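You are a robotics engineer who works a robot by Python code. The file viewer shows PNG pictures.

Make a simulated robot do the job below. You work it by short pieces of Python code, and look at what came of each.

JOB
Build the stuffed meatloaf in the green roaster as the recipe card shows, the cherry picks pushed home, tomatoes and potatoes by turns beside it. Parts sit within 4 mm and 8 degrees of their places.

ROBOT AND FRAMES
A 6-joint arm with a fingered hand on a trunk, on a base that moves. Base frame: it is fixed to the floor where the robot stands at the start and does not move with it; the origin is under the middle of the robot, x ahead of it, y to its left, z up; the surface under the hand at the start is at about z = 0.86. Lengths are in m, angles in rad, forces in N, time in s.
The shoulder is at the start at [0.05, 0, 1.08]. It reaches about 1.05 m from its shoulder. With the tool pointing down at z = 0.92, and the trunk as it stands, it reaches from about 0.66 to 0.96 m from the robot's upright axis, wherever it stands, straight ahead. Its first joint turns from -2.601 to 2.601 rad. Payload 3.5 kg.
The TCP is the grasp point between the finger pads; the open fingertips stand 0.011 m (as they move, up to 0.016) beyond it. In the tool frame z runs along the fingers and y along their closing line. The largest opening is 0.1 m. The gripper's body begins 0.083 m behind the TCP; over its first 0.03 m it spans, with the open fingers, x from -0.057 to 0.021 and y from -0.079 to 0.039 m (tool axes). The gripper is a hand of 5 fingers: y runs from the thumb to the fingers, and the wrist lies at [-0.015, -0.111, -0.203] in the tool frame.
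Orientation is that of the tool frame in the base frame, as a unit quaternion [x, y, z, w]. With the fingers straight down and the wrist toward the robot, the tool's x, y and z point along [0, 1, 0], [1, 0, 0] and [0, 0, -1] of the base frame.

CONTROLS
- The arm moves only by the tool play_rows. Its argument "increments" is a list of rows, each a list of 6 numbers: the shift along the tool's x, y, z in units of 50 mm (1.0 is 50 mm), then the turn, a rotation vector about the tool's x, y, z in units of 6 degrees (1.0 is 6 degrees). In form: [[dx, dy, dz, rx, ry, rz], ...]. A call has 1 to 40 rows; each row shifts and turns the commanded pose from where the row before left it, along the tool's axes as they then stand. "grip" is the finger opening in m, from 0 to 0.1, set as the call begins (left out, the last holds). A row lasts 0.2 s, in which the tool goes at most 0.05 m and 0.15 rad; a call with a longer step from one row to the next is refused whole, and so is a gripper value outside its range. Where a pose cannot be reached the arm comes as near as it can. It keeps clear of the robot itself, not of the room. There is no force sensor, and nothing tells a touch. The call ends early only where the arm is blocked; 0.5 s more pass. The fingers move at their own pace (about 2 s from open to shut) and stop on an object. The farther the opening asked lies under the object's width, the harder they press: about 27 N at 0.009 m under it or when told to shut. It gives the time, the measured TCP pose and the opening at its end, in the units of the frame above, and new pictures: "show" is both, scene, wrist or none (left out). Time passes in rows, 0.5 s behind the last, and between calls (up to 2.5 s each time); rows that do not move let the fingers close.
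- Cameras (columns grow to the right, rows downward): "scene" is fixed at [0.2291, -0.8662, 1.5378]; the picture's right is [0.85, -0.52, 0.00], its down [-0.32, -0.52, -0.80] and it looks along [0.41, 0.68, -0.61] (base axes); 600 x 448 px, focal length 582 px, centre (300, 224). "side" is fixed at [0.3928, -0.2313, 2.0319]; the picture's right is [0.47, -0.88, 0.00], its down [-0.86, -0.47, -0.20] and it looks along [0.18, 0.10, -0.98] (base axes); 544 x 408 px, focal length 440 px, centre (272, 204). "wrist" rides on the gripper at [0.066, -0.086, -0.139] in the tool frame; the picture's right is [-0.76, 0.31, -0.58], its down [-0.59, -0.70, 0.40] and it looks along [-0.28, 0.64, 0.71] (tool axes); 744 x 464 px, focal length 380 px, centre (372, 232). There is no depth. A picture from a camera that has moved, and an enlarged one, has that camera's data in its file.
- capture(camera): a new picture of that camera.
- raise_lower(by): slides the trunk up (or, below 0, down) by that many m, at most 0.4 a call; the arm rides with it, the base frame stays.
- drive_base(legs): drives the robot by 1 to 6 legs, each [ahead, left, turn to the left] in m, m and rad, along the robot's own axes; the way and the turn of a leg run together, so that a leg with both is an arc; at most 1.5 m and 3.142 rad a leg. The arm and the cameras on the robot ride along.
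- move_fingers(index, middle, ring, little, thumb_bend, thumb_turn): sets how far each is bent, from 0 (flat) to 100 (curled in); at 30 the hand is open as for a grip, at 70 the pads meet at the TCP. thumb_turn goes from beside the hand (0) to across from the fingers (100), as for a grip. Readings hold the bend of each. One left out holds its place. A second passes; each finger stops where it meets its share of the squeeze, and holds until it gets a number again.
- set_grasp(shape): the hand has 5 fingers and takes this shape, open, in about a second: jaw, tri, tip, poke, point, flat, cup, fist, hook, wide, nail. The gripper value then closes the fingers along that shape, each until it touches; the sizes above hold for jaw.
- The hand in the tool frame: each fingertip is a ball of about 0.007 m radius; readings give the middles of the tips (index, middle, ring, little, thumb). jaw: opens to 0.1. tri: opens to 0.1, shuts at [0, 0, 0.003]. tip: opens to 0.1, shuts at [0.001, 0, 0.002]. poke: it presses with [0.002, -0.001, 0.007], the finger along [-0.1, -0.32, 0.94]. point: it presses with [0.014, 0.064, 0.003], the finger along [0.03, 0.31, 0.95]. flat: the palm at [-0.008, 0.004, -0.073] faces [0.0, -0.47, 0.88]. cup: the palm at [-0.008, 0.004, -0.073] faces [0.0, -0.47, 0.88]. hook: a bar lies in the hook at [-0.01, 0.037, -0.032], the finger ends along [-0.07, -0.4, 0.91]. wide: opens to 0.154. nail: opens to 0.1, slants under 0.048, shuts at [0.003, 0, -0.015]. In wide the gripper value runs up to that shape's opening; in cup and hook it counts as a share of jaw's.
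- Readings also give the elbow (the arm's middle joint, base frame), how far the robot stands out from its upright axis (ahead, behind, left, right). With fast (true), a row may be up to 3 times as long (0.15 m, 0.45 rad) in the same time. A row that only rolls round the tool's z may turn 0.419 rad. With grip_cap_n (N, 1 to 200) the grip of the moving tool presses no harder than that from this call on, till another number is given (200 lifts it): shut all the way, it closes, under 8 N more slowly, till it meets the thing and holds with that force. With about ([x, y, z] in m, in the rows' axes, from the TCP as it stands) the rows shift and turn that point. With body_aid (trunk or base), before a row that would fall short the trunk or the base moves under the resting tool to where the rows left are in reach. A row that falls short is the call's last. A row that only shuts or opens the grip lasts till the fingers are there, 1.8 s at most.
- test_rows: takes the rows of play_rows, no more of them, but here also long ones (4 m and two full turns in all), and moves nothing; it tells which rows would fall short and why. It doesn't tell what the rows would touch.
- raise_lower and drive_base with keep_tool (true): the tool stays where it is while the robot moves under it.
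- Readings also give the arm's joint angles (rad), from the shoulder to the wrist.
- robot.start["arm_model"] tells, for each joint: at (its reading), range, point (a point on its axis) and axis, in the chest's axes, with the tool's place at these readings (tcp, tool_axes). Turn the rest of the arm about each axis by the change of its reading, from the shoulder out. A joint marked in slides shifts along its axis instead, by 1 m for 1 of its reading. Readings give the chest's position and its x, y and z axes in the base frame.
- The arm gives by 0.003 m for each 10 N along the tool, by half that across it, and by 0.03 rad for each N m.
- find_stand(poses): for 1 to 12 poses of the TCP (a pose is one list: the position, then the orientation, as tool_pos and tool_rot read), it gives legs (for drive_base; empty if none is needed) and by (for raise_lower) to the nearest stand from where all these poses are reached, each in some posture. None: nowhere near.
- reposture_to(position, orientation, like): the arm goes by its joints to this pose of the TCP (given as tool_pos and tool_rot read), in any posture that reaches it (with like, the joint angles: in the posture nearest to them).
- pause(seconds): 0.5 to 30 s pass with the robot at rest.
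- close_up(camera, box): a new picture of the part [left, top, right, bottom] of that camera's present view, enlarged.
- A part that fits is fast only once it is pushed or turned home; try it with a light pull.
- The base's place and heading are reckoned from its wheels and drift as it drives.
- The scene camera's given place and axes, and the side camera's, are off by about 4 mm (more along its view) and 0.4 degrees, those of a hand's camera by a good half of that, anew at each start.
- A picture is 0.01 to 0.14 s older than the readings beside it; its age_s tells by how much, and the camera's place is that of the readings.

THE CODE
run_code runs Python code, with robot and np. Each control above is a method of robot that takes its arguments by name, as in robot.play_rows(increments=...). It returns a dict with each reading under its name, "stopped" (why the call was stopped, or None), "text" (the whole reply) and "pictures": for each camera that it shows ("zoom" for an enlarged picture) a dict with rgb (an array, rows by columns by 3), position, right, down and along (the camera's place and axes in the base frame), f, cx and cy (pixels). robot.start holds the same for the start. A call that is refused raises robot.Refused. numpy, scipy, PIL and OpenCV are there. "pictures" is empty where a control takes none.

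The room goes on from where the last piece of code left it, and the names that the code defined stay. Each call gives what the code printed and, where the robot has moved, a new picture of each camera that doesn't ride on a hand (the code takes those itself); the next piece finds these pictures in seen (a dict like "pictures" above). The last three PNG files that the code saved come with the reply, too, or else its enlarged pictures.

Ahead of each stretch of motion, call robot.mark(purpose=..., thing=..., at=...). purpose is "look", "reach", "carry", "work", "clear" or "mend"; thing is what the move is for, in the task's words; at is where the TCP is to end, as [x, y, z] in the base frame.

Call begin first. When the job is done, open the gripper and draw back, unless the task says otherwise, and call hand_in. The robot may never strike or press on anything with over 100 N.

Request:
begin()

```text
The code runs in /workdir/runs/start0.
t: 0.0
tool_pos: [0.7412, -0.0447, 1.1386]
tool_rot: [0.707, 0.707, 0.0, 0.0]
grip_width: 0.0998
shape: jaw
bend: [30.0, 30.0, 30.0, 30.0, 30.0, 98.0]
fingertips: [[0.0063, 0.0556, -0.0001], [-0.0112, 0.0575, 0.0043], [-0.0285, 0.0568, 0.0004], [-0.043, 0.053, -0.0212], [0.0006, -0.0579, 0.003]]
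joint angles: [0.103, 1.993, 0.0, 0.161, 0.065, -1.351, -0.096]
elbow: [0.5401, -0.0549, 1.3018]
trunk travel left (down, up): [-0.575, 0.135]
robot x, y, heading: [-0.0022, 0.0019, 0.001]
stands out: [0.812, 0.31, 0.31, 0.31]
chest position: [-0.0008, 0.0014, 1.0798]
chest axes: [[1.0, 0.0, 0.0005], [0.0, 1.0, -0.0005], [-0.0005, 0.0005, 1.0]]
at 0 s; pictures: scene, side
```

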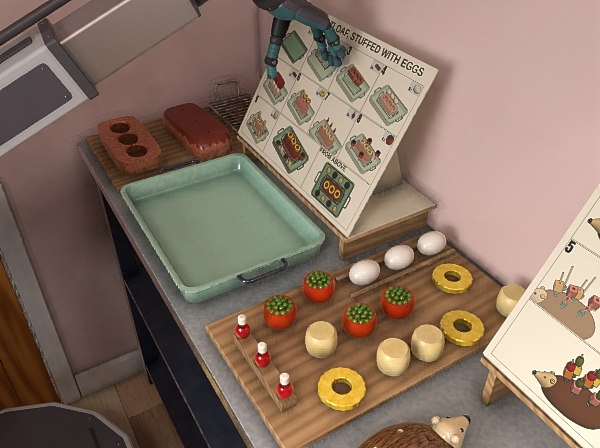

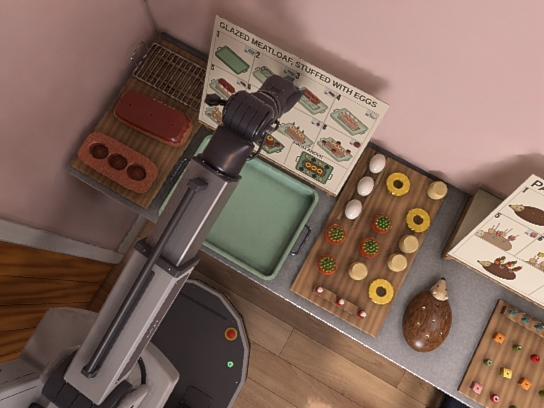

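```python
from PIL import Image
import json
print(robot.start.keys())
print(robot.start['arm_model'])
def save(p,name):
    Image.fromarray(np.asarray(p['rgb']).astype('uint8')).save(name)
r=robot.close_up(camera='scene',box=[230,10,450,240])
print(r['text'])
p=r['pictures']['zoom']; save(p,'a.png'); print({k:v for k,v in p.items() if k!='rgb'}, p['rgb'].shape)
r=robot.close_up(camera='side',box=[195,10,395,200])
save(r['pictures']['zoom'],'b.png')
r=robot.capture(camera='wrist')
save(r['pictures']['wrist'],'c.png')
```

```text
dict_keys(['stopped', 'text', 't', 'tool_pos', 'tool_rot', 'grip_width', 'shape', 'bend', 'fingertips', 'joint angles', 'elbow', 'trunk travel left (down, up)', 'robot x, y, heading', 'stands out', 'chest position', 'chest axes', 'pictures', 'arm_model'])
{'at': [0.10367, 1.99386, 0.0, 0.1597, 0.0637, -1.35123, -0.09669], 'range': [[-2.56563, 2.56563], [0.66323, 2.40855], [0.0, 0.0], [0.0, 0.33161], [-2.86234, 2.86234], [-2.00713, 2.00713], [-3.00197, 3.00197]], 'point': [[0.0505, -0.0005, -0.1297], [0.0506, -0.0006, 0.0003], [0.3772, -0.0346, 0.1479], [0.5402, -0.0516, 0.2216], [0.5402, -0.0516, 0.2216], [0.6309, -0.061, 0.2626], [0.67, -0.061, 0.2107]], 'axis': [[-0.0005, 0.0005, -1.0], [-0.1034, -0.9946, -0.0005], [0.0, 0.0, 0.0], [0.9072, -0.0945, 0.41], [0.9072, -0.0945, 0.41], [-0.0772, -0.9953, -0.0586], [0.6013, 0.0004, -0.799]], 'slides': [False, False, False, True, False, False, False], 'tcp': [0.742, -0.0459, 0.0596], 'tool_axes': [[0.0, 1.0, 0.0005], [1.0, 0.0, -0.0006], [-0.0006, 0.0005, -1.0]]}
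1.95 times; it has an f, cx and cy of its own
{'position': array([ 0.2291, -0.8662,  1.5378]), 'right': array([ 0.8536, -0.5209,  0.    ]), 'down': array([-0.3154, -0.5169, -0.7958]), 'along': array([ 0.4145,  0.6793, -0.6056]), 'f': 1134.2, 'cx': 222.1, 'cy': 416.8, 'age_s': 0.022} (448, 600, 3)
at 0 s; pictures: a.png, b.png, c.png
```

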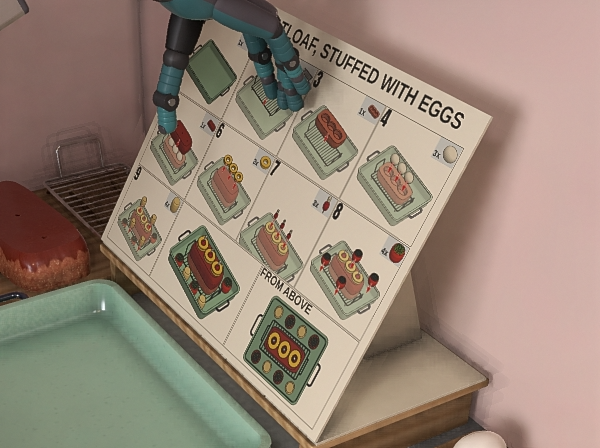

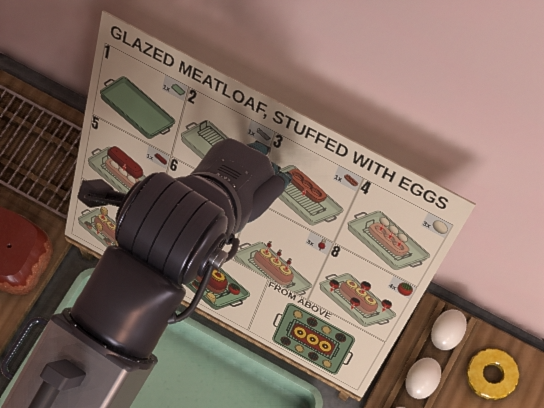

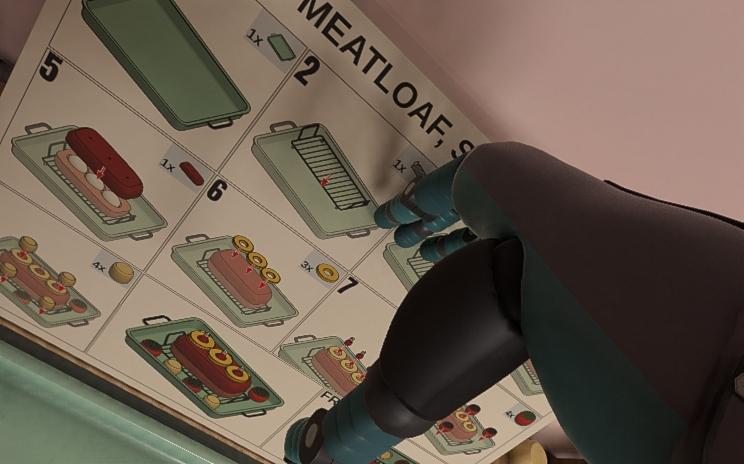

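```python
def cu(cam,box,name=None):
    r=robot.close_up(camera=cam,box=box)
    p=r['pictures']['zoom']
    if name: save(p,name)
    return p
p=cu('scene',[290,145,390,225],'a.png')
p=cu('scene',[235,110,335,185],'b.png')
p=cu('scene',[305,110,405,185],'c.png')
```

```text
at 0 s; pictures: a.png, b.png, c.png
```

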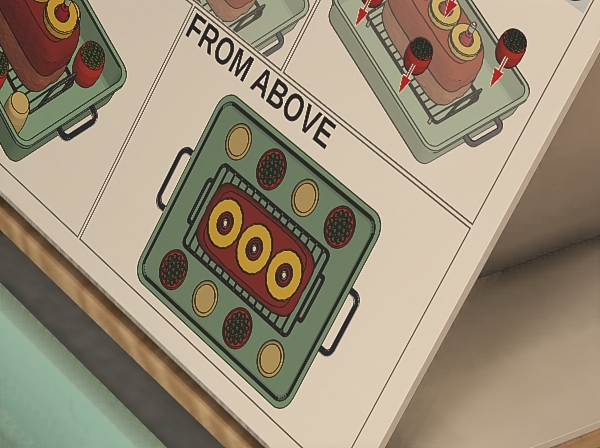

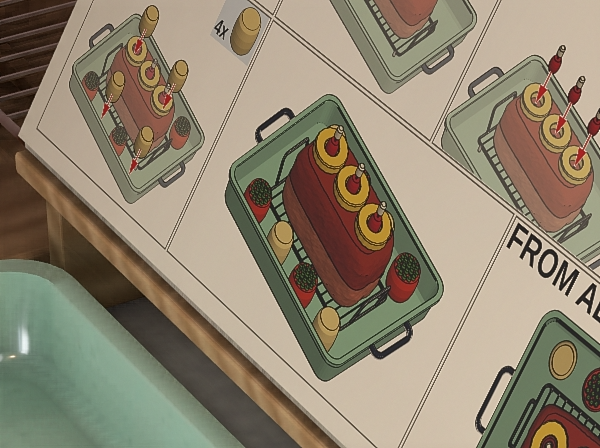

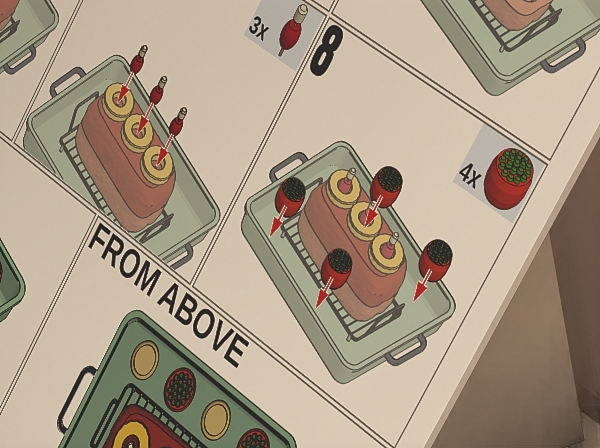

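```python
p=cu('side',[275,135,355,195],'a.png')
p=cu('wrist',[110,295,300,430],'b.png')
p=cu('wrist',[230,100,420,250],'c.png')
```

```text
at 0 s; pictures: a.png, b.png, c.png
```

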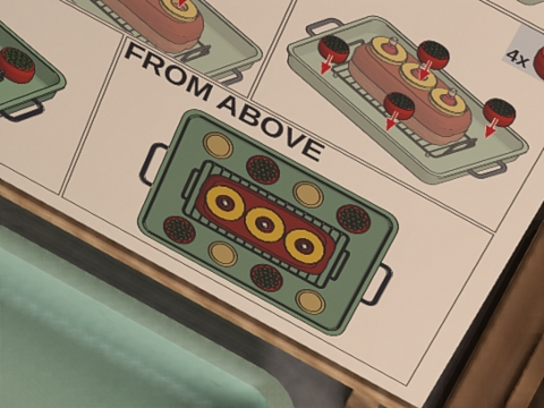

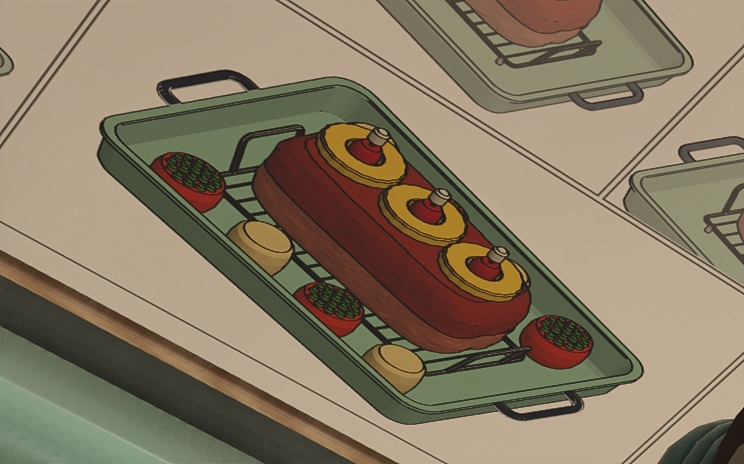

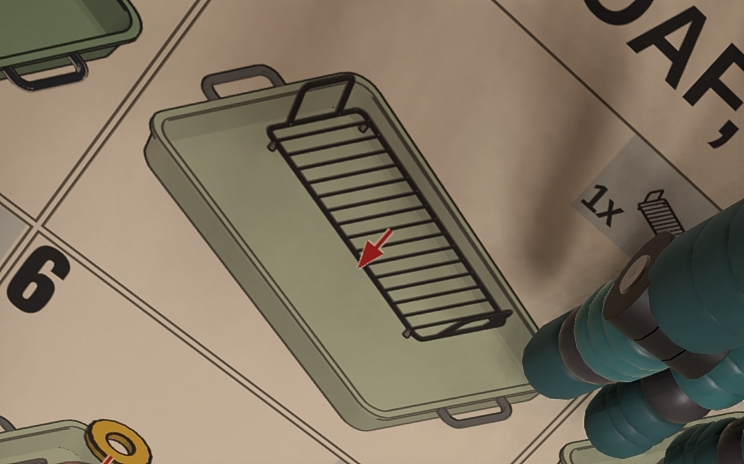

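```python
p=cu('scene',[80,65,270,200],'a.png')
p=cu('side',[60,25,220,215],'b.png')
p=cu('wrist',[0,90,200,280],'c.png')
```

```text
at 0 s; pictures: a.png, b.png, c.png
```

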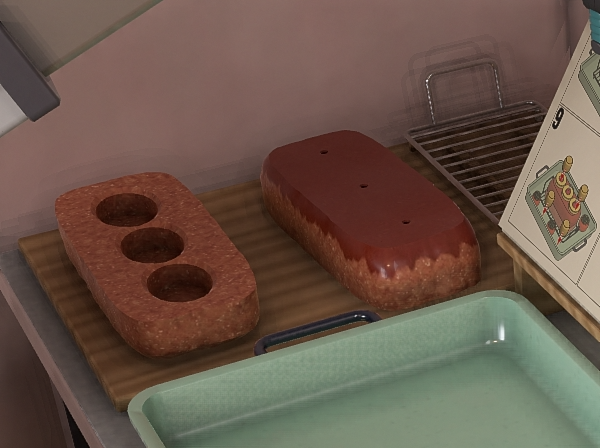

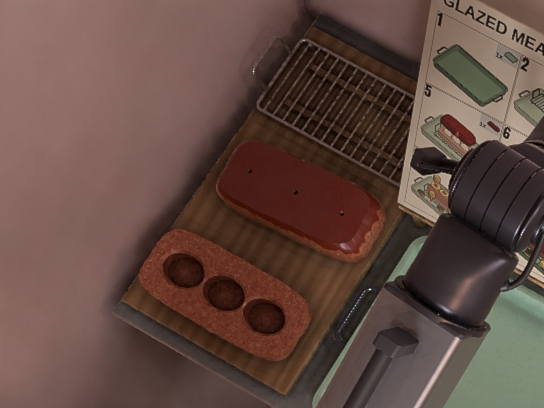

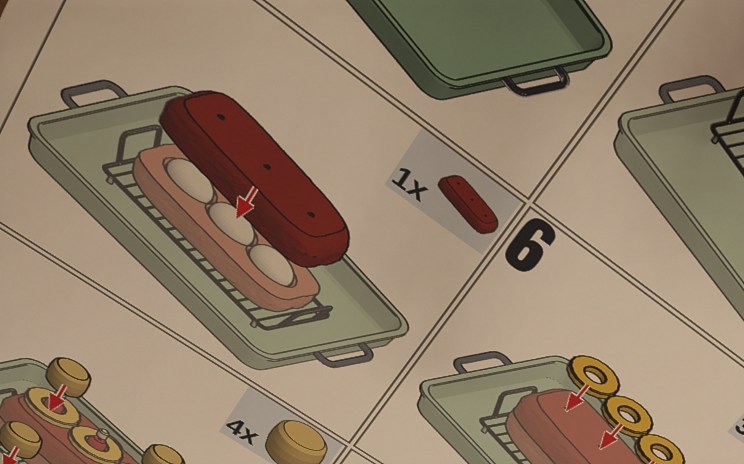

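```python
p=cu('scene',[200,215,540,448],'a.png')
p=cu('side',[280,140,460,345],'b.png')
p=cu('scene',[105,135,345,315],'c.png')
```

```text
at 0 s; pictures: a.png, b.png, c.png
```

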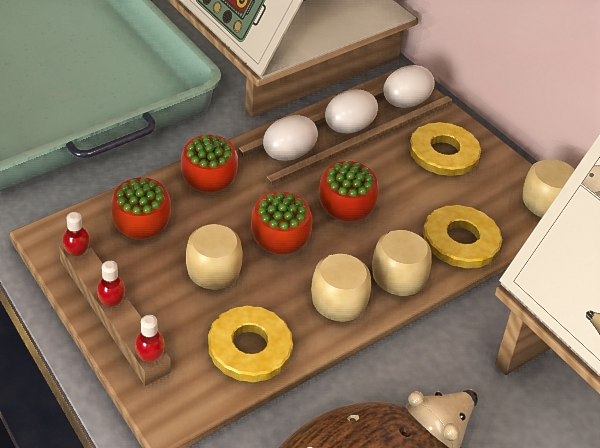

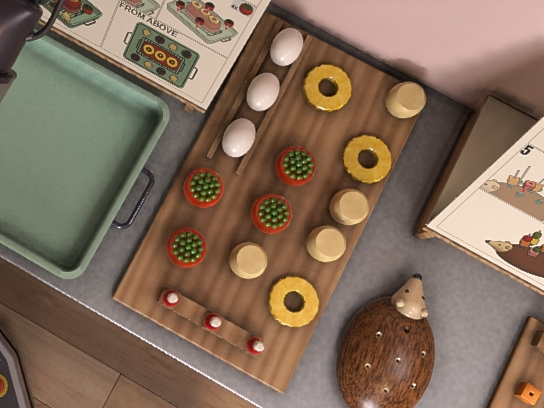

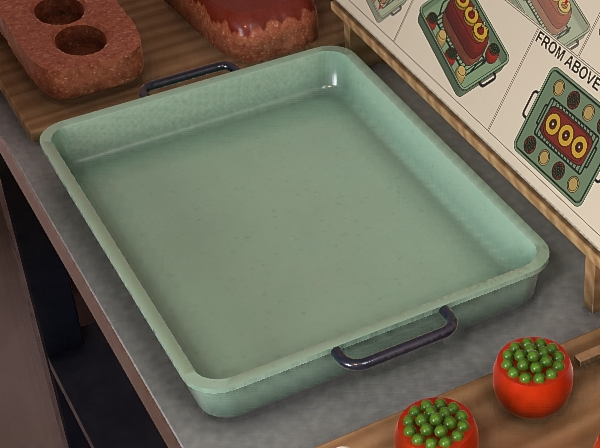

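```python
import time, cv2
from scipy.spatial.transform import Rotation as Rot
from scipy.optimize import least_squares
def camof(p):
    R=np.array([p['right'],p['down'],p['along']],float)
    U,S,Vt=np.linalg.svd(R); R=U@Vt
    return dict(pos=np.array(p['position'],float),R=R,f=float(p['f']),cx=float(p['cx']),cy=float(p['cy']),rgb=np.asarray(p['rgb']).astype('uint8'))
def proj(c,P):
    P=np.asarray(P,float); q=(P-c['pos'])@c['R'].T
    return np.stack([c['cx']+c['f']*q[...,0]/q[...,2], c['cy']+c['f']*q[...,1]/q[...,2]],-1)
def ray(c,uv):
    uv=np.asarray(uv,float)
    d=np.stack([(uv[...,0]-c['cx'])/c['f'],(uv[...,1]-c['cy'])/c['f'],np.ones(uv.shape[:-1])],-1)@c['R']
    return d/np.linalg.norm(d,axis=-1,keepdims=True)
def onz(c,uv,z):
    d=ray(c,uv); t=(z-c['pos'][2])/d[...,2]
    return c['pos']+d*np.asarray(t)[...,None]
def tri(*obs):
    A=np.zeros((3,3));b=np.zeros(3)
    for c,uv in obs:
        d=ray(c,uv);M=np.eye(3)-np.outer(d,d);A+=M;b+=M@c['pos']
    P=np.linalg.solve(A,b)
    res=[np.linalg.norm(np.cross(P-c['pos'],ray(c,uv))) for c,uv in obs]
    return P,res
t0=time.time()
p=cu('scene',[100,75,200,150]); print(time.time()-t0, {k:v for k,v in p.items() if k!='rgb'}, p['rgb'].shape)
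p=cu('side',[100,75,190,143]); print(time.time()-t0, {k:v for k,v in p.items() if k!='rgb'}, p['rgb'].shape)
for k,p in robot.start['pictures'].items(): print(k,{k:v for k,v in p.items() if k!='rgb'})
```

```text
0.5288732051849365 {'position': array([ 0.2291, -0.8662,  1.5378]), 'right': array([ 0.8536, -0.5209,  0.    ]), 'down': array([-0.3154, -0.5169, -0.7958]), 'along': array([ 0.4145,  0.6793, -0.6056]), 'f': 3478.2, 'cx': 1196.0, 'cy': 890.0, 'age_s': 0.022} (448, 600, 3)
0.8813178539276123 {'position': array([ 0.3928, -0.2313,  2.0319]), 'right': array([ 0.4748, -0.8801,  0.    ]), 'down': array([-0.862 , -0.4651, -0.2015]), 'along': array([ 0.1773,  0.0957, -0.9795]), 'f': 2638.0, 'cx': 1034.0, 'cy': 774.0, 'age_s': 0.045} (408, 544, 3)
scene {'position': array([ 0.2291, -0.8662,  1.5378]), 'right': array([ 0.8536, -0.5209,  0.    ]), 'down': array([-0.3154, -0.5169, -0.7958]), 'along': array([ 0.4145,  0.6793, -0.6056]), 'f': 582.3, 'cx': 300.0, 'cy': 224.0, 'age_s': 0.022}
wrist {'position': array([0.6529, 0.0225, 1.2786]), 'right': array([ 0.3062, -0.7571,  0.5771]), 'down': array([-0.7032, -0.5885, -0.399 ]), 'along': array([ 0.6418, -0.2836, -0.7125]), 'f': 379.9, 'cx': 372.0, 'cy': 232.0, 'age_s': 0.043}
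side {'position': array([ 0.3928, -0.2313,  2.0319]), 'right': array([ 0.4748, -0.8801,  0.    ]), 'down': array([-0.862 , -0.4651, -0.2015]), 'along': array([ 0.1773,  0.0957, -0.9795]), 'f': 439.7, 'cx': 272.0, 'cy': 204.0, 'age_s': 0.045}
at 0 s; pictures: 017_zoom.png, 018_zoom.png
```

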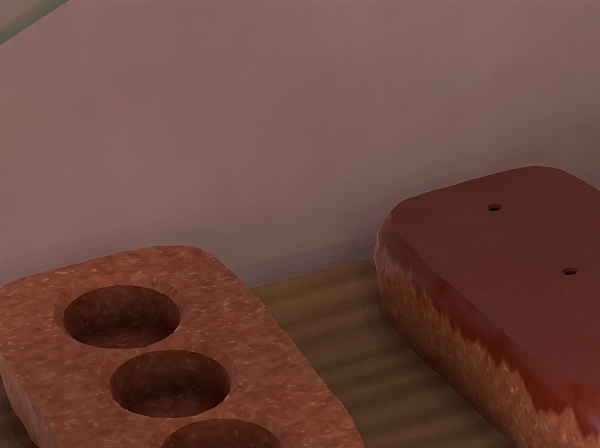

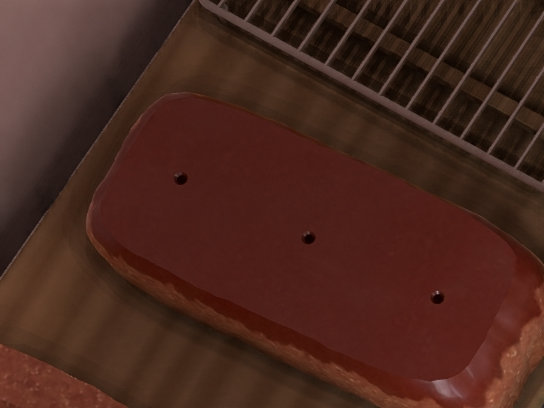

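```python
BASE={'scene':(600,448),'side':(544,408),'wrist':(744,464)}
def mosaic(cam,box=None,S=6):
    W,H=BASE[cam]
    c0=camof(robot.capture(camera=cam)['pictures'][cam])
    if box is None: box=[0,0,W,H]
    l,t,r_,b=box
    out=np.zeros((int((b-t)*S),int((r_-l)*S),3),np.uint8)
    c=dict(c0); c['f']=c0['f']*S; c['cx']=(c0['cx']-l)*S; c['cy']=(c0['cy']-t)*S
    tw,th=int(W/S),int(H/S)
    xs=list(range(l,r_-3,tw-3)); ys=list(range(t,b-3,th-3))
    for y in ys:
        for x in xs:
            x0=min(x,W-tw);y0=min(y,H-th)
            z=camof(cu(cam,[x0,y0,x0+tw,y0+th]))
            s=c['f']/z['f']
            M=np.array([[s,0,c['cx']-s*z['cx']+0.5*s-0.5],[0,s,c['cy']-s*z['cy']+0.5*s-0.5]])
            w=cv2.warpAffine(z['rgb'],M,(out.shape[1],out.shape[0]),flags=cv2.INTER_CUBIC,borderMode=cv2.BORDER_REPLICATE)
            m=np.zeros(z['rgb'].shape[:2],np.uint8); m[2:-2,2:-2]=1
            m=cv2.warpAffine(m,M,(out.shape[1],out.shape[0]),flags=cv2.INTER_NEAREST)
            out[m>0]=w[m>0]
    c['rgb']=out
    return c
SC0=mosaic('scene'); SD0=mosaic('side')
def rect(c,z,xr,yr,res=0.0005):
    # top view: up = +x, left = +y
    xs=np.arange(xr[1],xr[0],-res)-res/2; ys=np.arange(yr[1],yr[0],-res)-res/2
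    X,Y=np.meshgrid(xs,ys,indexing='ij')
    uv=proj(c,np.stack([X,Y,np.full_like(X,z)],-1))-0.5
    return cv2.remap(c['rgb'],uv[...,0].astype('float32'),uv[...,1].astype('float32'),cv2.INTER_CUBIC)
def grid(img,xr,yr,res,step=0.05):
    img=img.copy()
    for x in np.arange(np.ceil(xr[0]/step)*step,xr[1],step):
        r=int(round((xr[1]-x)/res-0.5)); cv2.line(img,(0,r),(12,r),(0,255,255),1); cv2.putText(img,'%.2f'%x,(14,r+4),0,0.4,(0,255,255),1)
        for y in np.arange(np.ceil(yr[0]/step)*step,yr[1],step):
            cc=int(round((yr[1]-y)/res-0.5)); cv2.drawMarker(img,(cc,r),(0,255,255),cv2.MARKER_CROSS,5,1)
    for y in np.arange(np.ceil(yr[0]/step)*step,yr[1],step):
        cc=int(round((yr[1]-y)/res-0.5)); cv2.putText(img,'%.2f'%y,(cc-16,12),0,0.4,(0,255,255),1)
    return img
def sv(img,name): Image.fromarray(img).save(name)
xr=(0.4,1.05);yr=(-0.6,0.55)
sv(grid(rect(SD0,0.87,xr,yr,0.0008),xr,yr,0.0008),'a.png')
sv(grid(rect(SC0,0.87,xr,yr,0.0008),xr,yr,0.0008),'b.png')
import pickle
pickle.dump((SC0,SD0),open('m0.pkl','wb'))
```

```text
at 0 s; pictures: a.png, b.png
```

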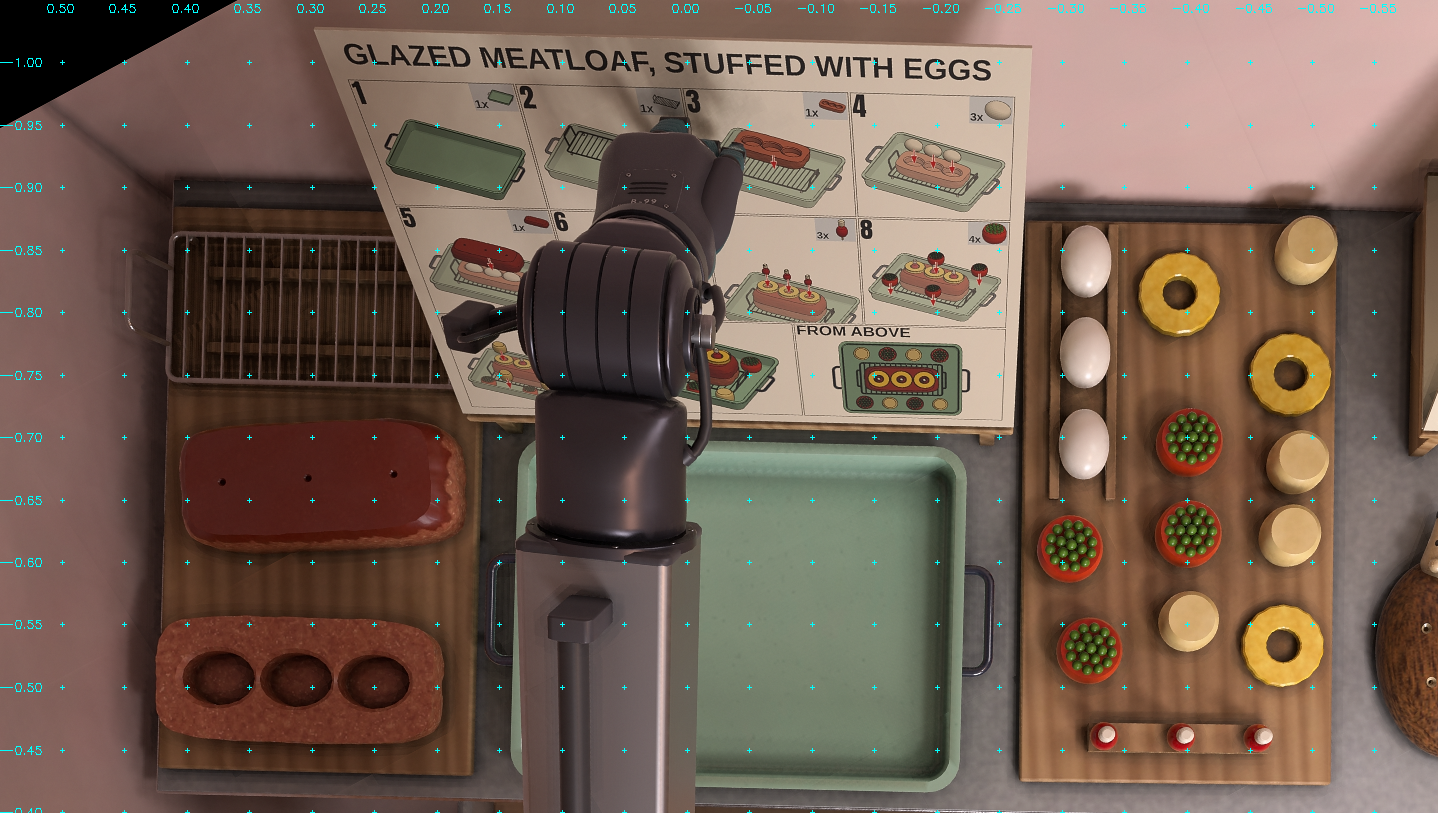

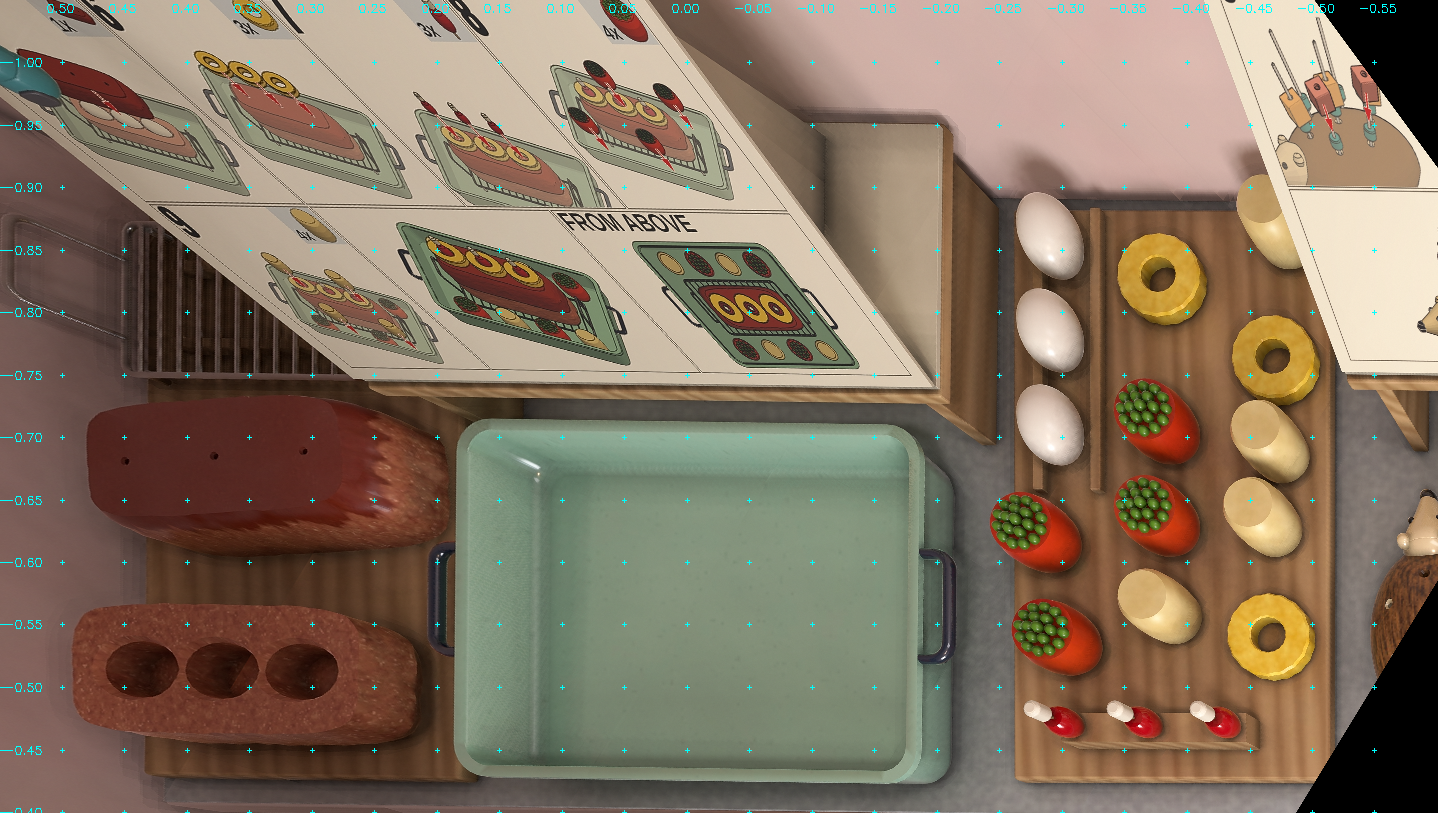

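```python
def crop(c,box,s=1.0,step=50,gamma=1.0,pts=None,lines=None):
    l,t,r,b=[int(v) for v in box]
    M=np.array([[s,0,-l*s+0.5*s-0.5],[0,s,-t*s+0.5*s-0.5]])
    im=cv2.warpAffine(c['rgb'],M,(int((r-l)*s),int((b-t)*s)),flags=cv2.INTER_CUBIC)
    if gamma!=1: im=(255*(im/255.)**gamma).astype('uint8')
    if step:
      for x in range((l//step+1)*step,r,step):
        X=int((x-l)*s); cv2.line(im,(X,0),(X,8),(0,255,255),1); cv2.putText(im,str(x),(X-16,20),0,0.38,(0,255,255),1)
        for y in range((t//step+1)*step,b,step):
            cv2.drawMarker(im,(X,int((y-t)*s)),(0,255,255),cv2.MARKER_CROSS,4,1)
      for y in range((t//step+1)*step,b,step):
        Y=int((y-t)*s); cv2.line(im,(0,Y),(8,Y),(0,255,255),1); cv2.putText(im,str(y),(10,Y+4),0,0.38,(0,255,255),1)
    if pts is not None:
        for u in proj(c,np.asarray(pts).reshape(-1,3)):
            q=((u-[l,t])*s-0.5)
            if np.all(np.abs(q)<1e4): cv2.circle(im,(int(round(q[0]*16)),int(round(q[1]*16))),16,(0,255,0),-1,cv2.LINE_AA,4)
    if lines is not None:
        for L in lines:
            q=((proj(c,np.asarray(L))-[l,t])*s-0.5)
            cv2.polylines(im,[np.round(q*16).astype('int32')],False,(0,255,0),1,cv2.LINE_AA,4)
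    return im
sv(crop(SD0,[740,220,1340,720],2,gamma=0.6),'a.png')
sv(crop(SC0,[1150,420,1650,860],2.4,gamma=0.6),'b.png')
sv(crop(SD0,[1650,820,2150,1200],2.6),'c.png')
```

```text
at 0 s; pictures: a.png, b.png, c.png
```

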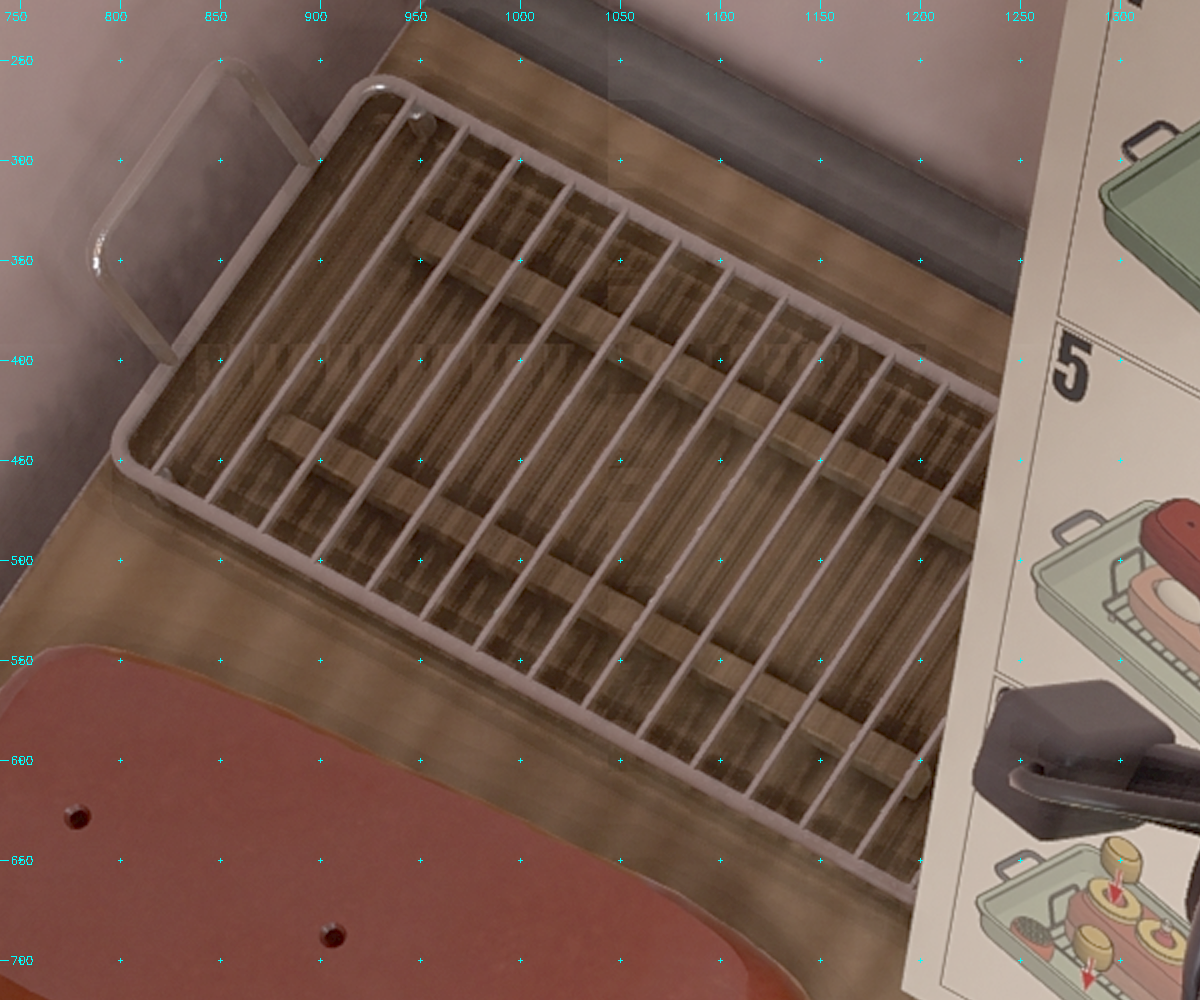

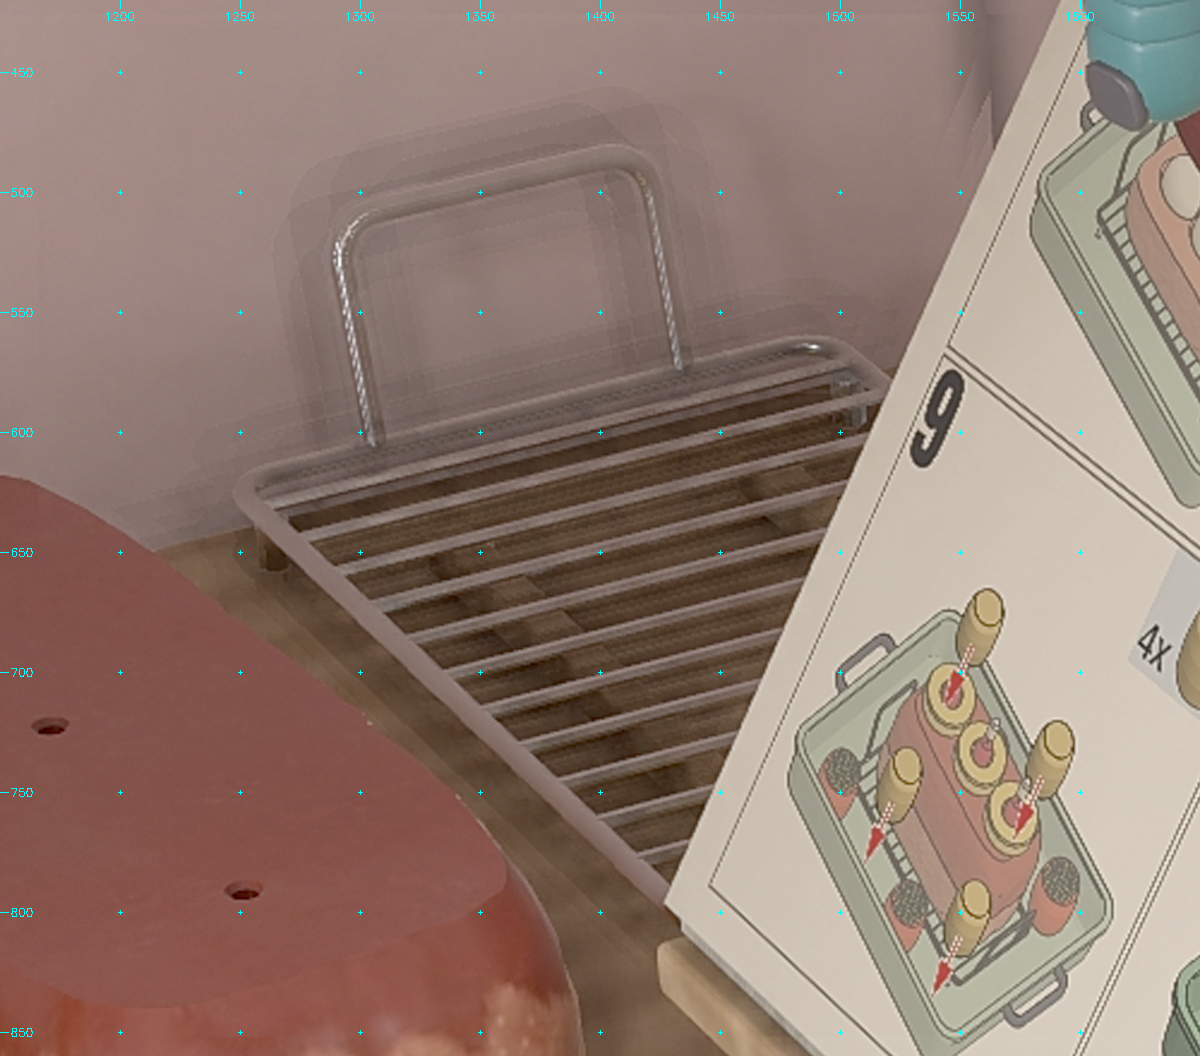

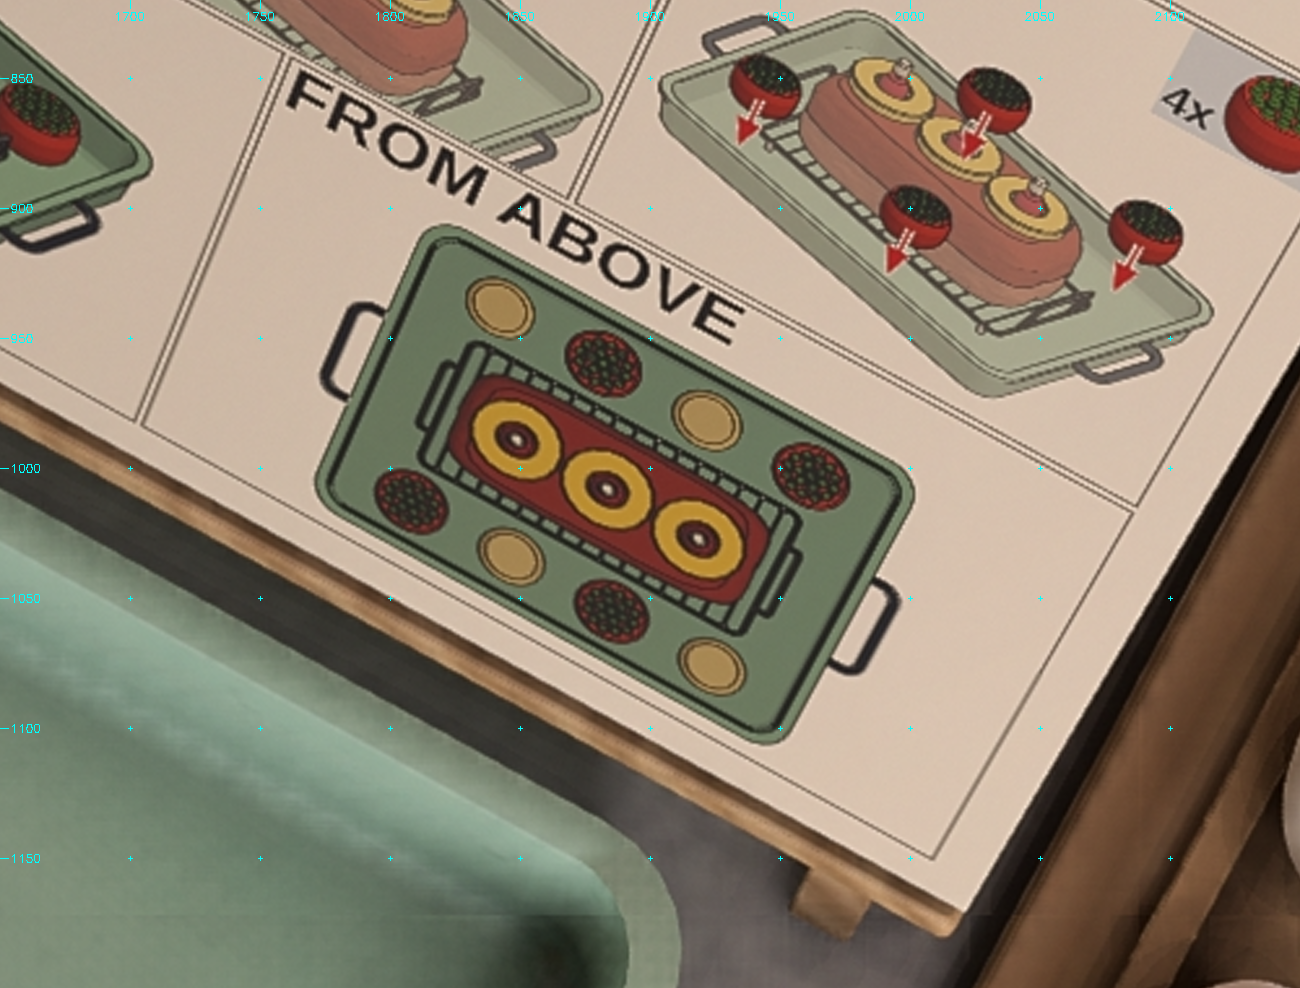

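```python
sv(crop(SC0,[1300,0,2800,1600],0.8,step=100),'a.png')
sv(crop(SD0,[1100,0,2500,1300],0.9,step=100),'b.png')
```

```text
at 0 s; pictures: a.png, b.png
```

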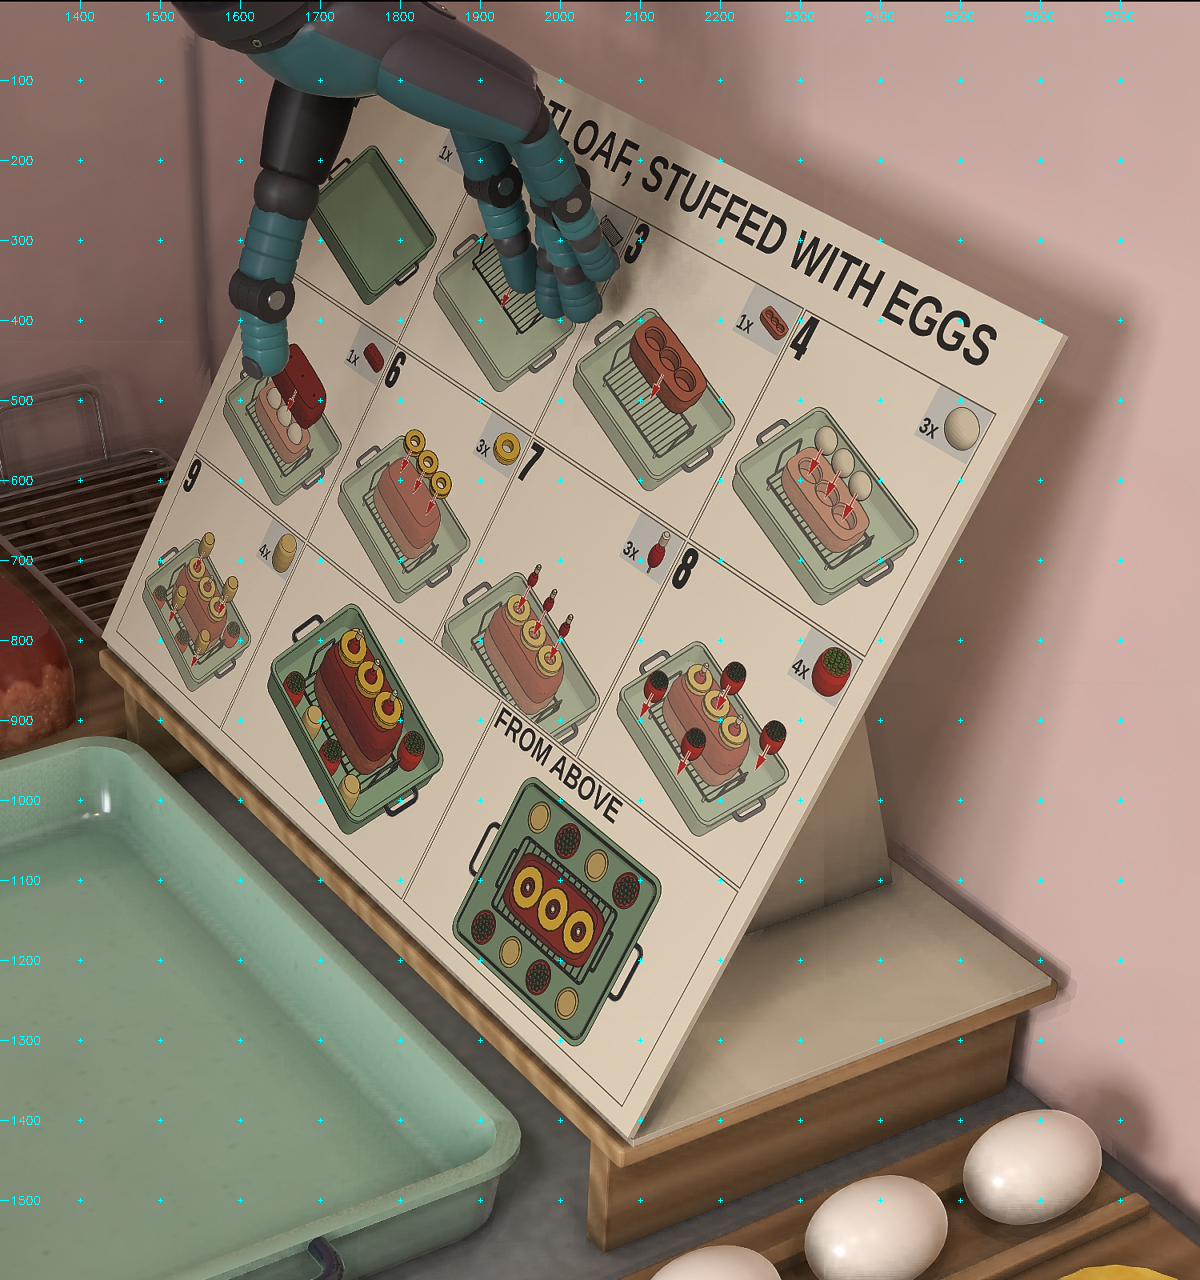

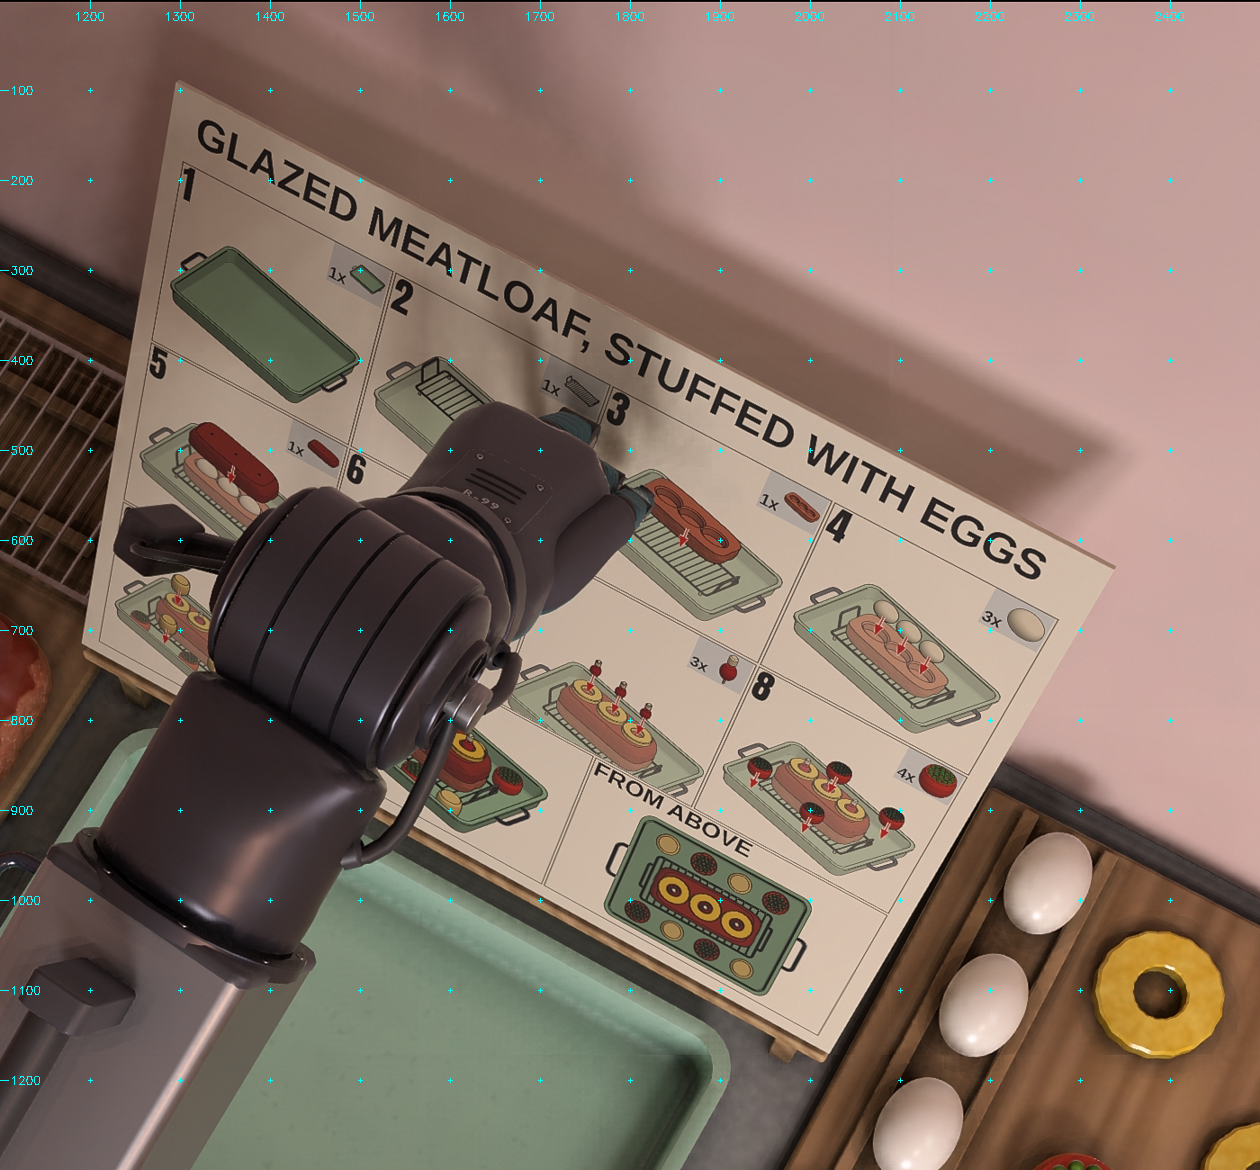

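```python
WR0=mosaic('wrist',S=3)
pairs=[((1300+625/.8,1106/.8),(1650+933/2.6,820+858/2.6)),
((1300+996/.8,413/.8),(1100+1058/.9,620/.9)),
((1150+710/2.4,420+886/2.4),(740+941/2,220+986/2)),
((1300+403/.8,899/.8),(1650+143/2.6,820+425/2.6)),
((1300+640/.8,217/.8),(1100+612/.9,387/.9)),
((1300+1063/.8,335/.8),(1100+1114/.9,570/.9)),
((1150+50/2.4,420+725/2.4),(740+77/2,220+816/2)),
((1150+244/2.4,420+890/2.4),(740+332/2,220+935/2)),
]
Ps=[]
for a,b in pairs:
    P,res=tri((SC0,a),(SD0,b)); Ps.append(P); print(P.round(4),np.round(res,4))
Ps=np.array(Ps)
C=Ps[:6].mean(0); U,S,Vt=np.linalg.svd(Ps[:6]-C); n=Vt[2]*np.sign(Vt[2][2]); print(n,S)
cu_=Ps[0]-Ps[2]; cu_-=n*(cu_@n); cu_/=np.linalg.norm(cu_); cv_=np.cross(n,cu_); print(cu_,cv_)
CO=Ps[2]-n*((Ps[2]-C)@n)
def rectp(c,O,u,v,ur,vr,res):
    us=np.arange(ur[0],ur[1],res)+res/2; vs=np.arange(vr[1],vr[0],-res)-res/2
    U,V=np.meshgrid(us,vs)
    P=O+U[...,None]*u+V[...,None]*v
    uv=proj(c,P)-0.5
    return cv2.remap(c['rgb'],uv[...,0].astype('float32'),uv[...,1].astype('float32'),cv2.INTER_CUBIC)
for c,nm in((SC0,'a.png'),(SD0,'b.png'),(WR0,'c.png')):
    sv(rectp(c,CO,cu_,cv_,(-0.02,0.43),(-0.02,0.3),0.0004),nm)
```

```text
[ 0.6957 -0.2507  0.9393] [0.0008 0.0008]
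[ 0.8237 -0.2541  1.1682] [0.0002 0.0002]
[0.7022 0.148  0.9408] [0.002 0.002]
[ 0.6975 -0.102   0.941 ] [0.0007 0.0007]
[ 0.8272 -0.056   1.169 ] [0.0008 0.0008]
[ 0.8388 -0.2633  1.1941] [0.0001 0.0001]
[0.6711 0.3659 0.8781] [0.0088 0.0088]
[0.6753 0.2983 0.8764] [0.0097 0.0097]
[-0.87143186  0.01272559  0.49035148] [0.41569625 0.2626447  0.00098838]
[-0.01666789 -0.99985433 -0.00367328] [ 0.49023331 -0.01137413  0.87151703]
at 0 s; pictures: a.png, b.png, c.png
```

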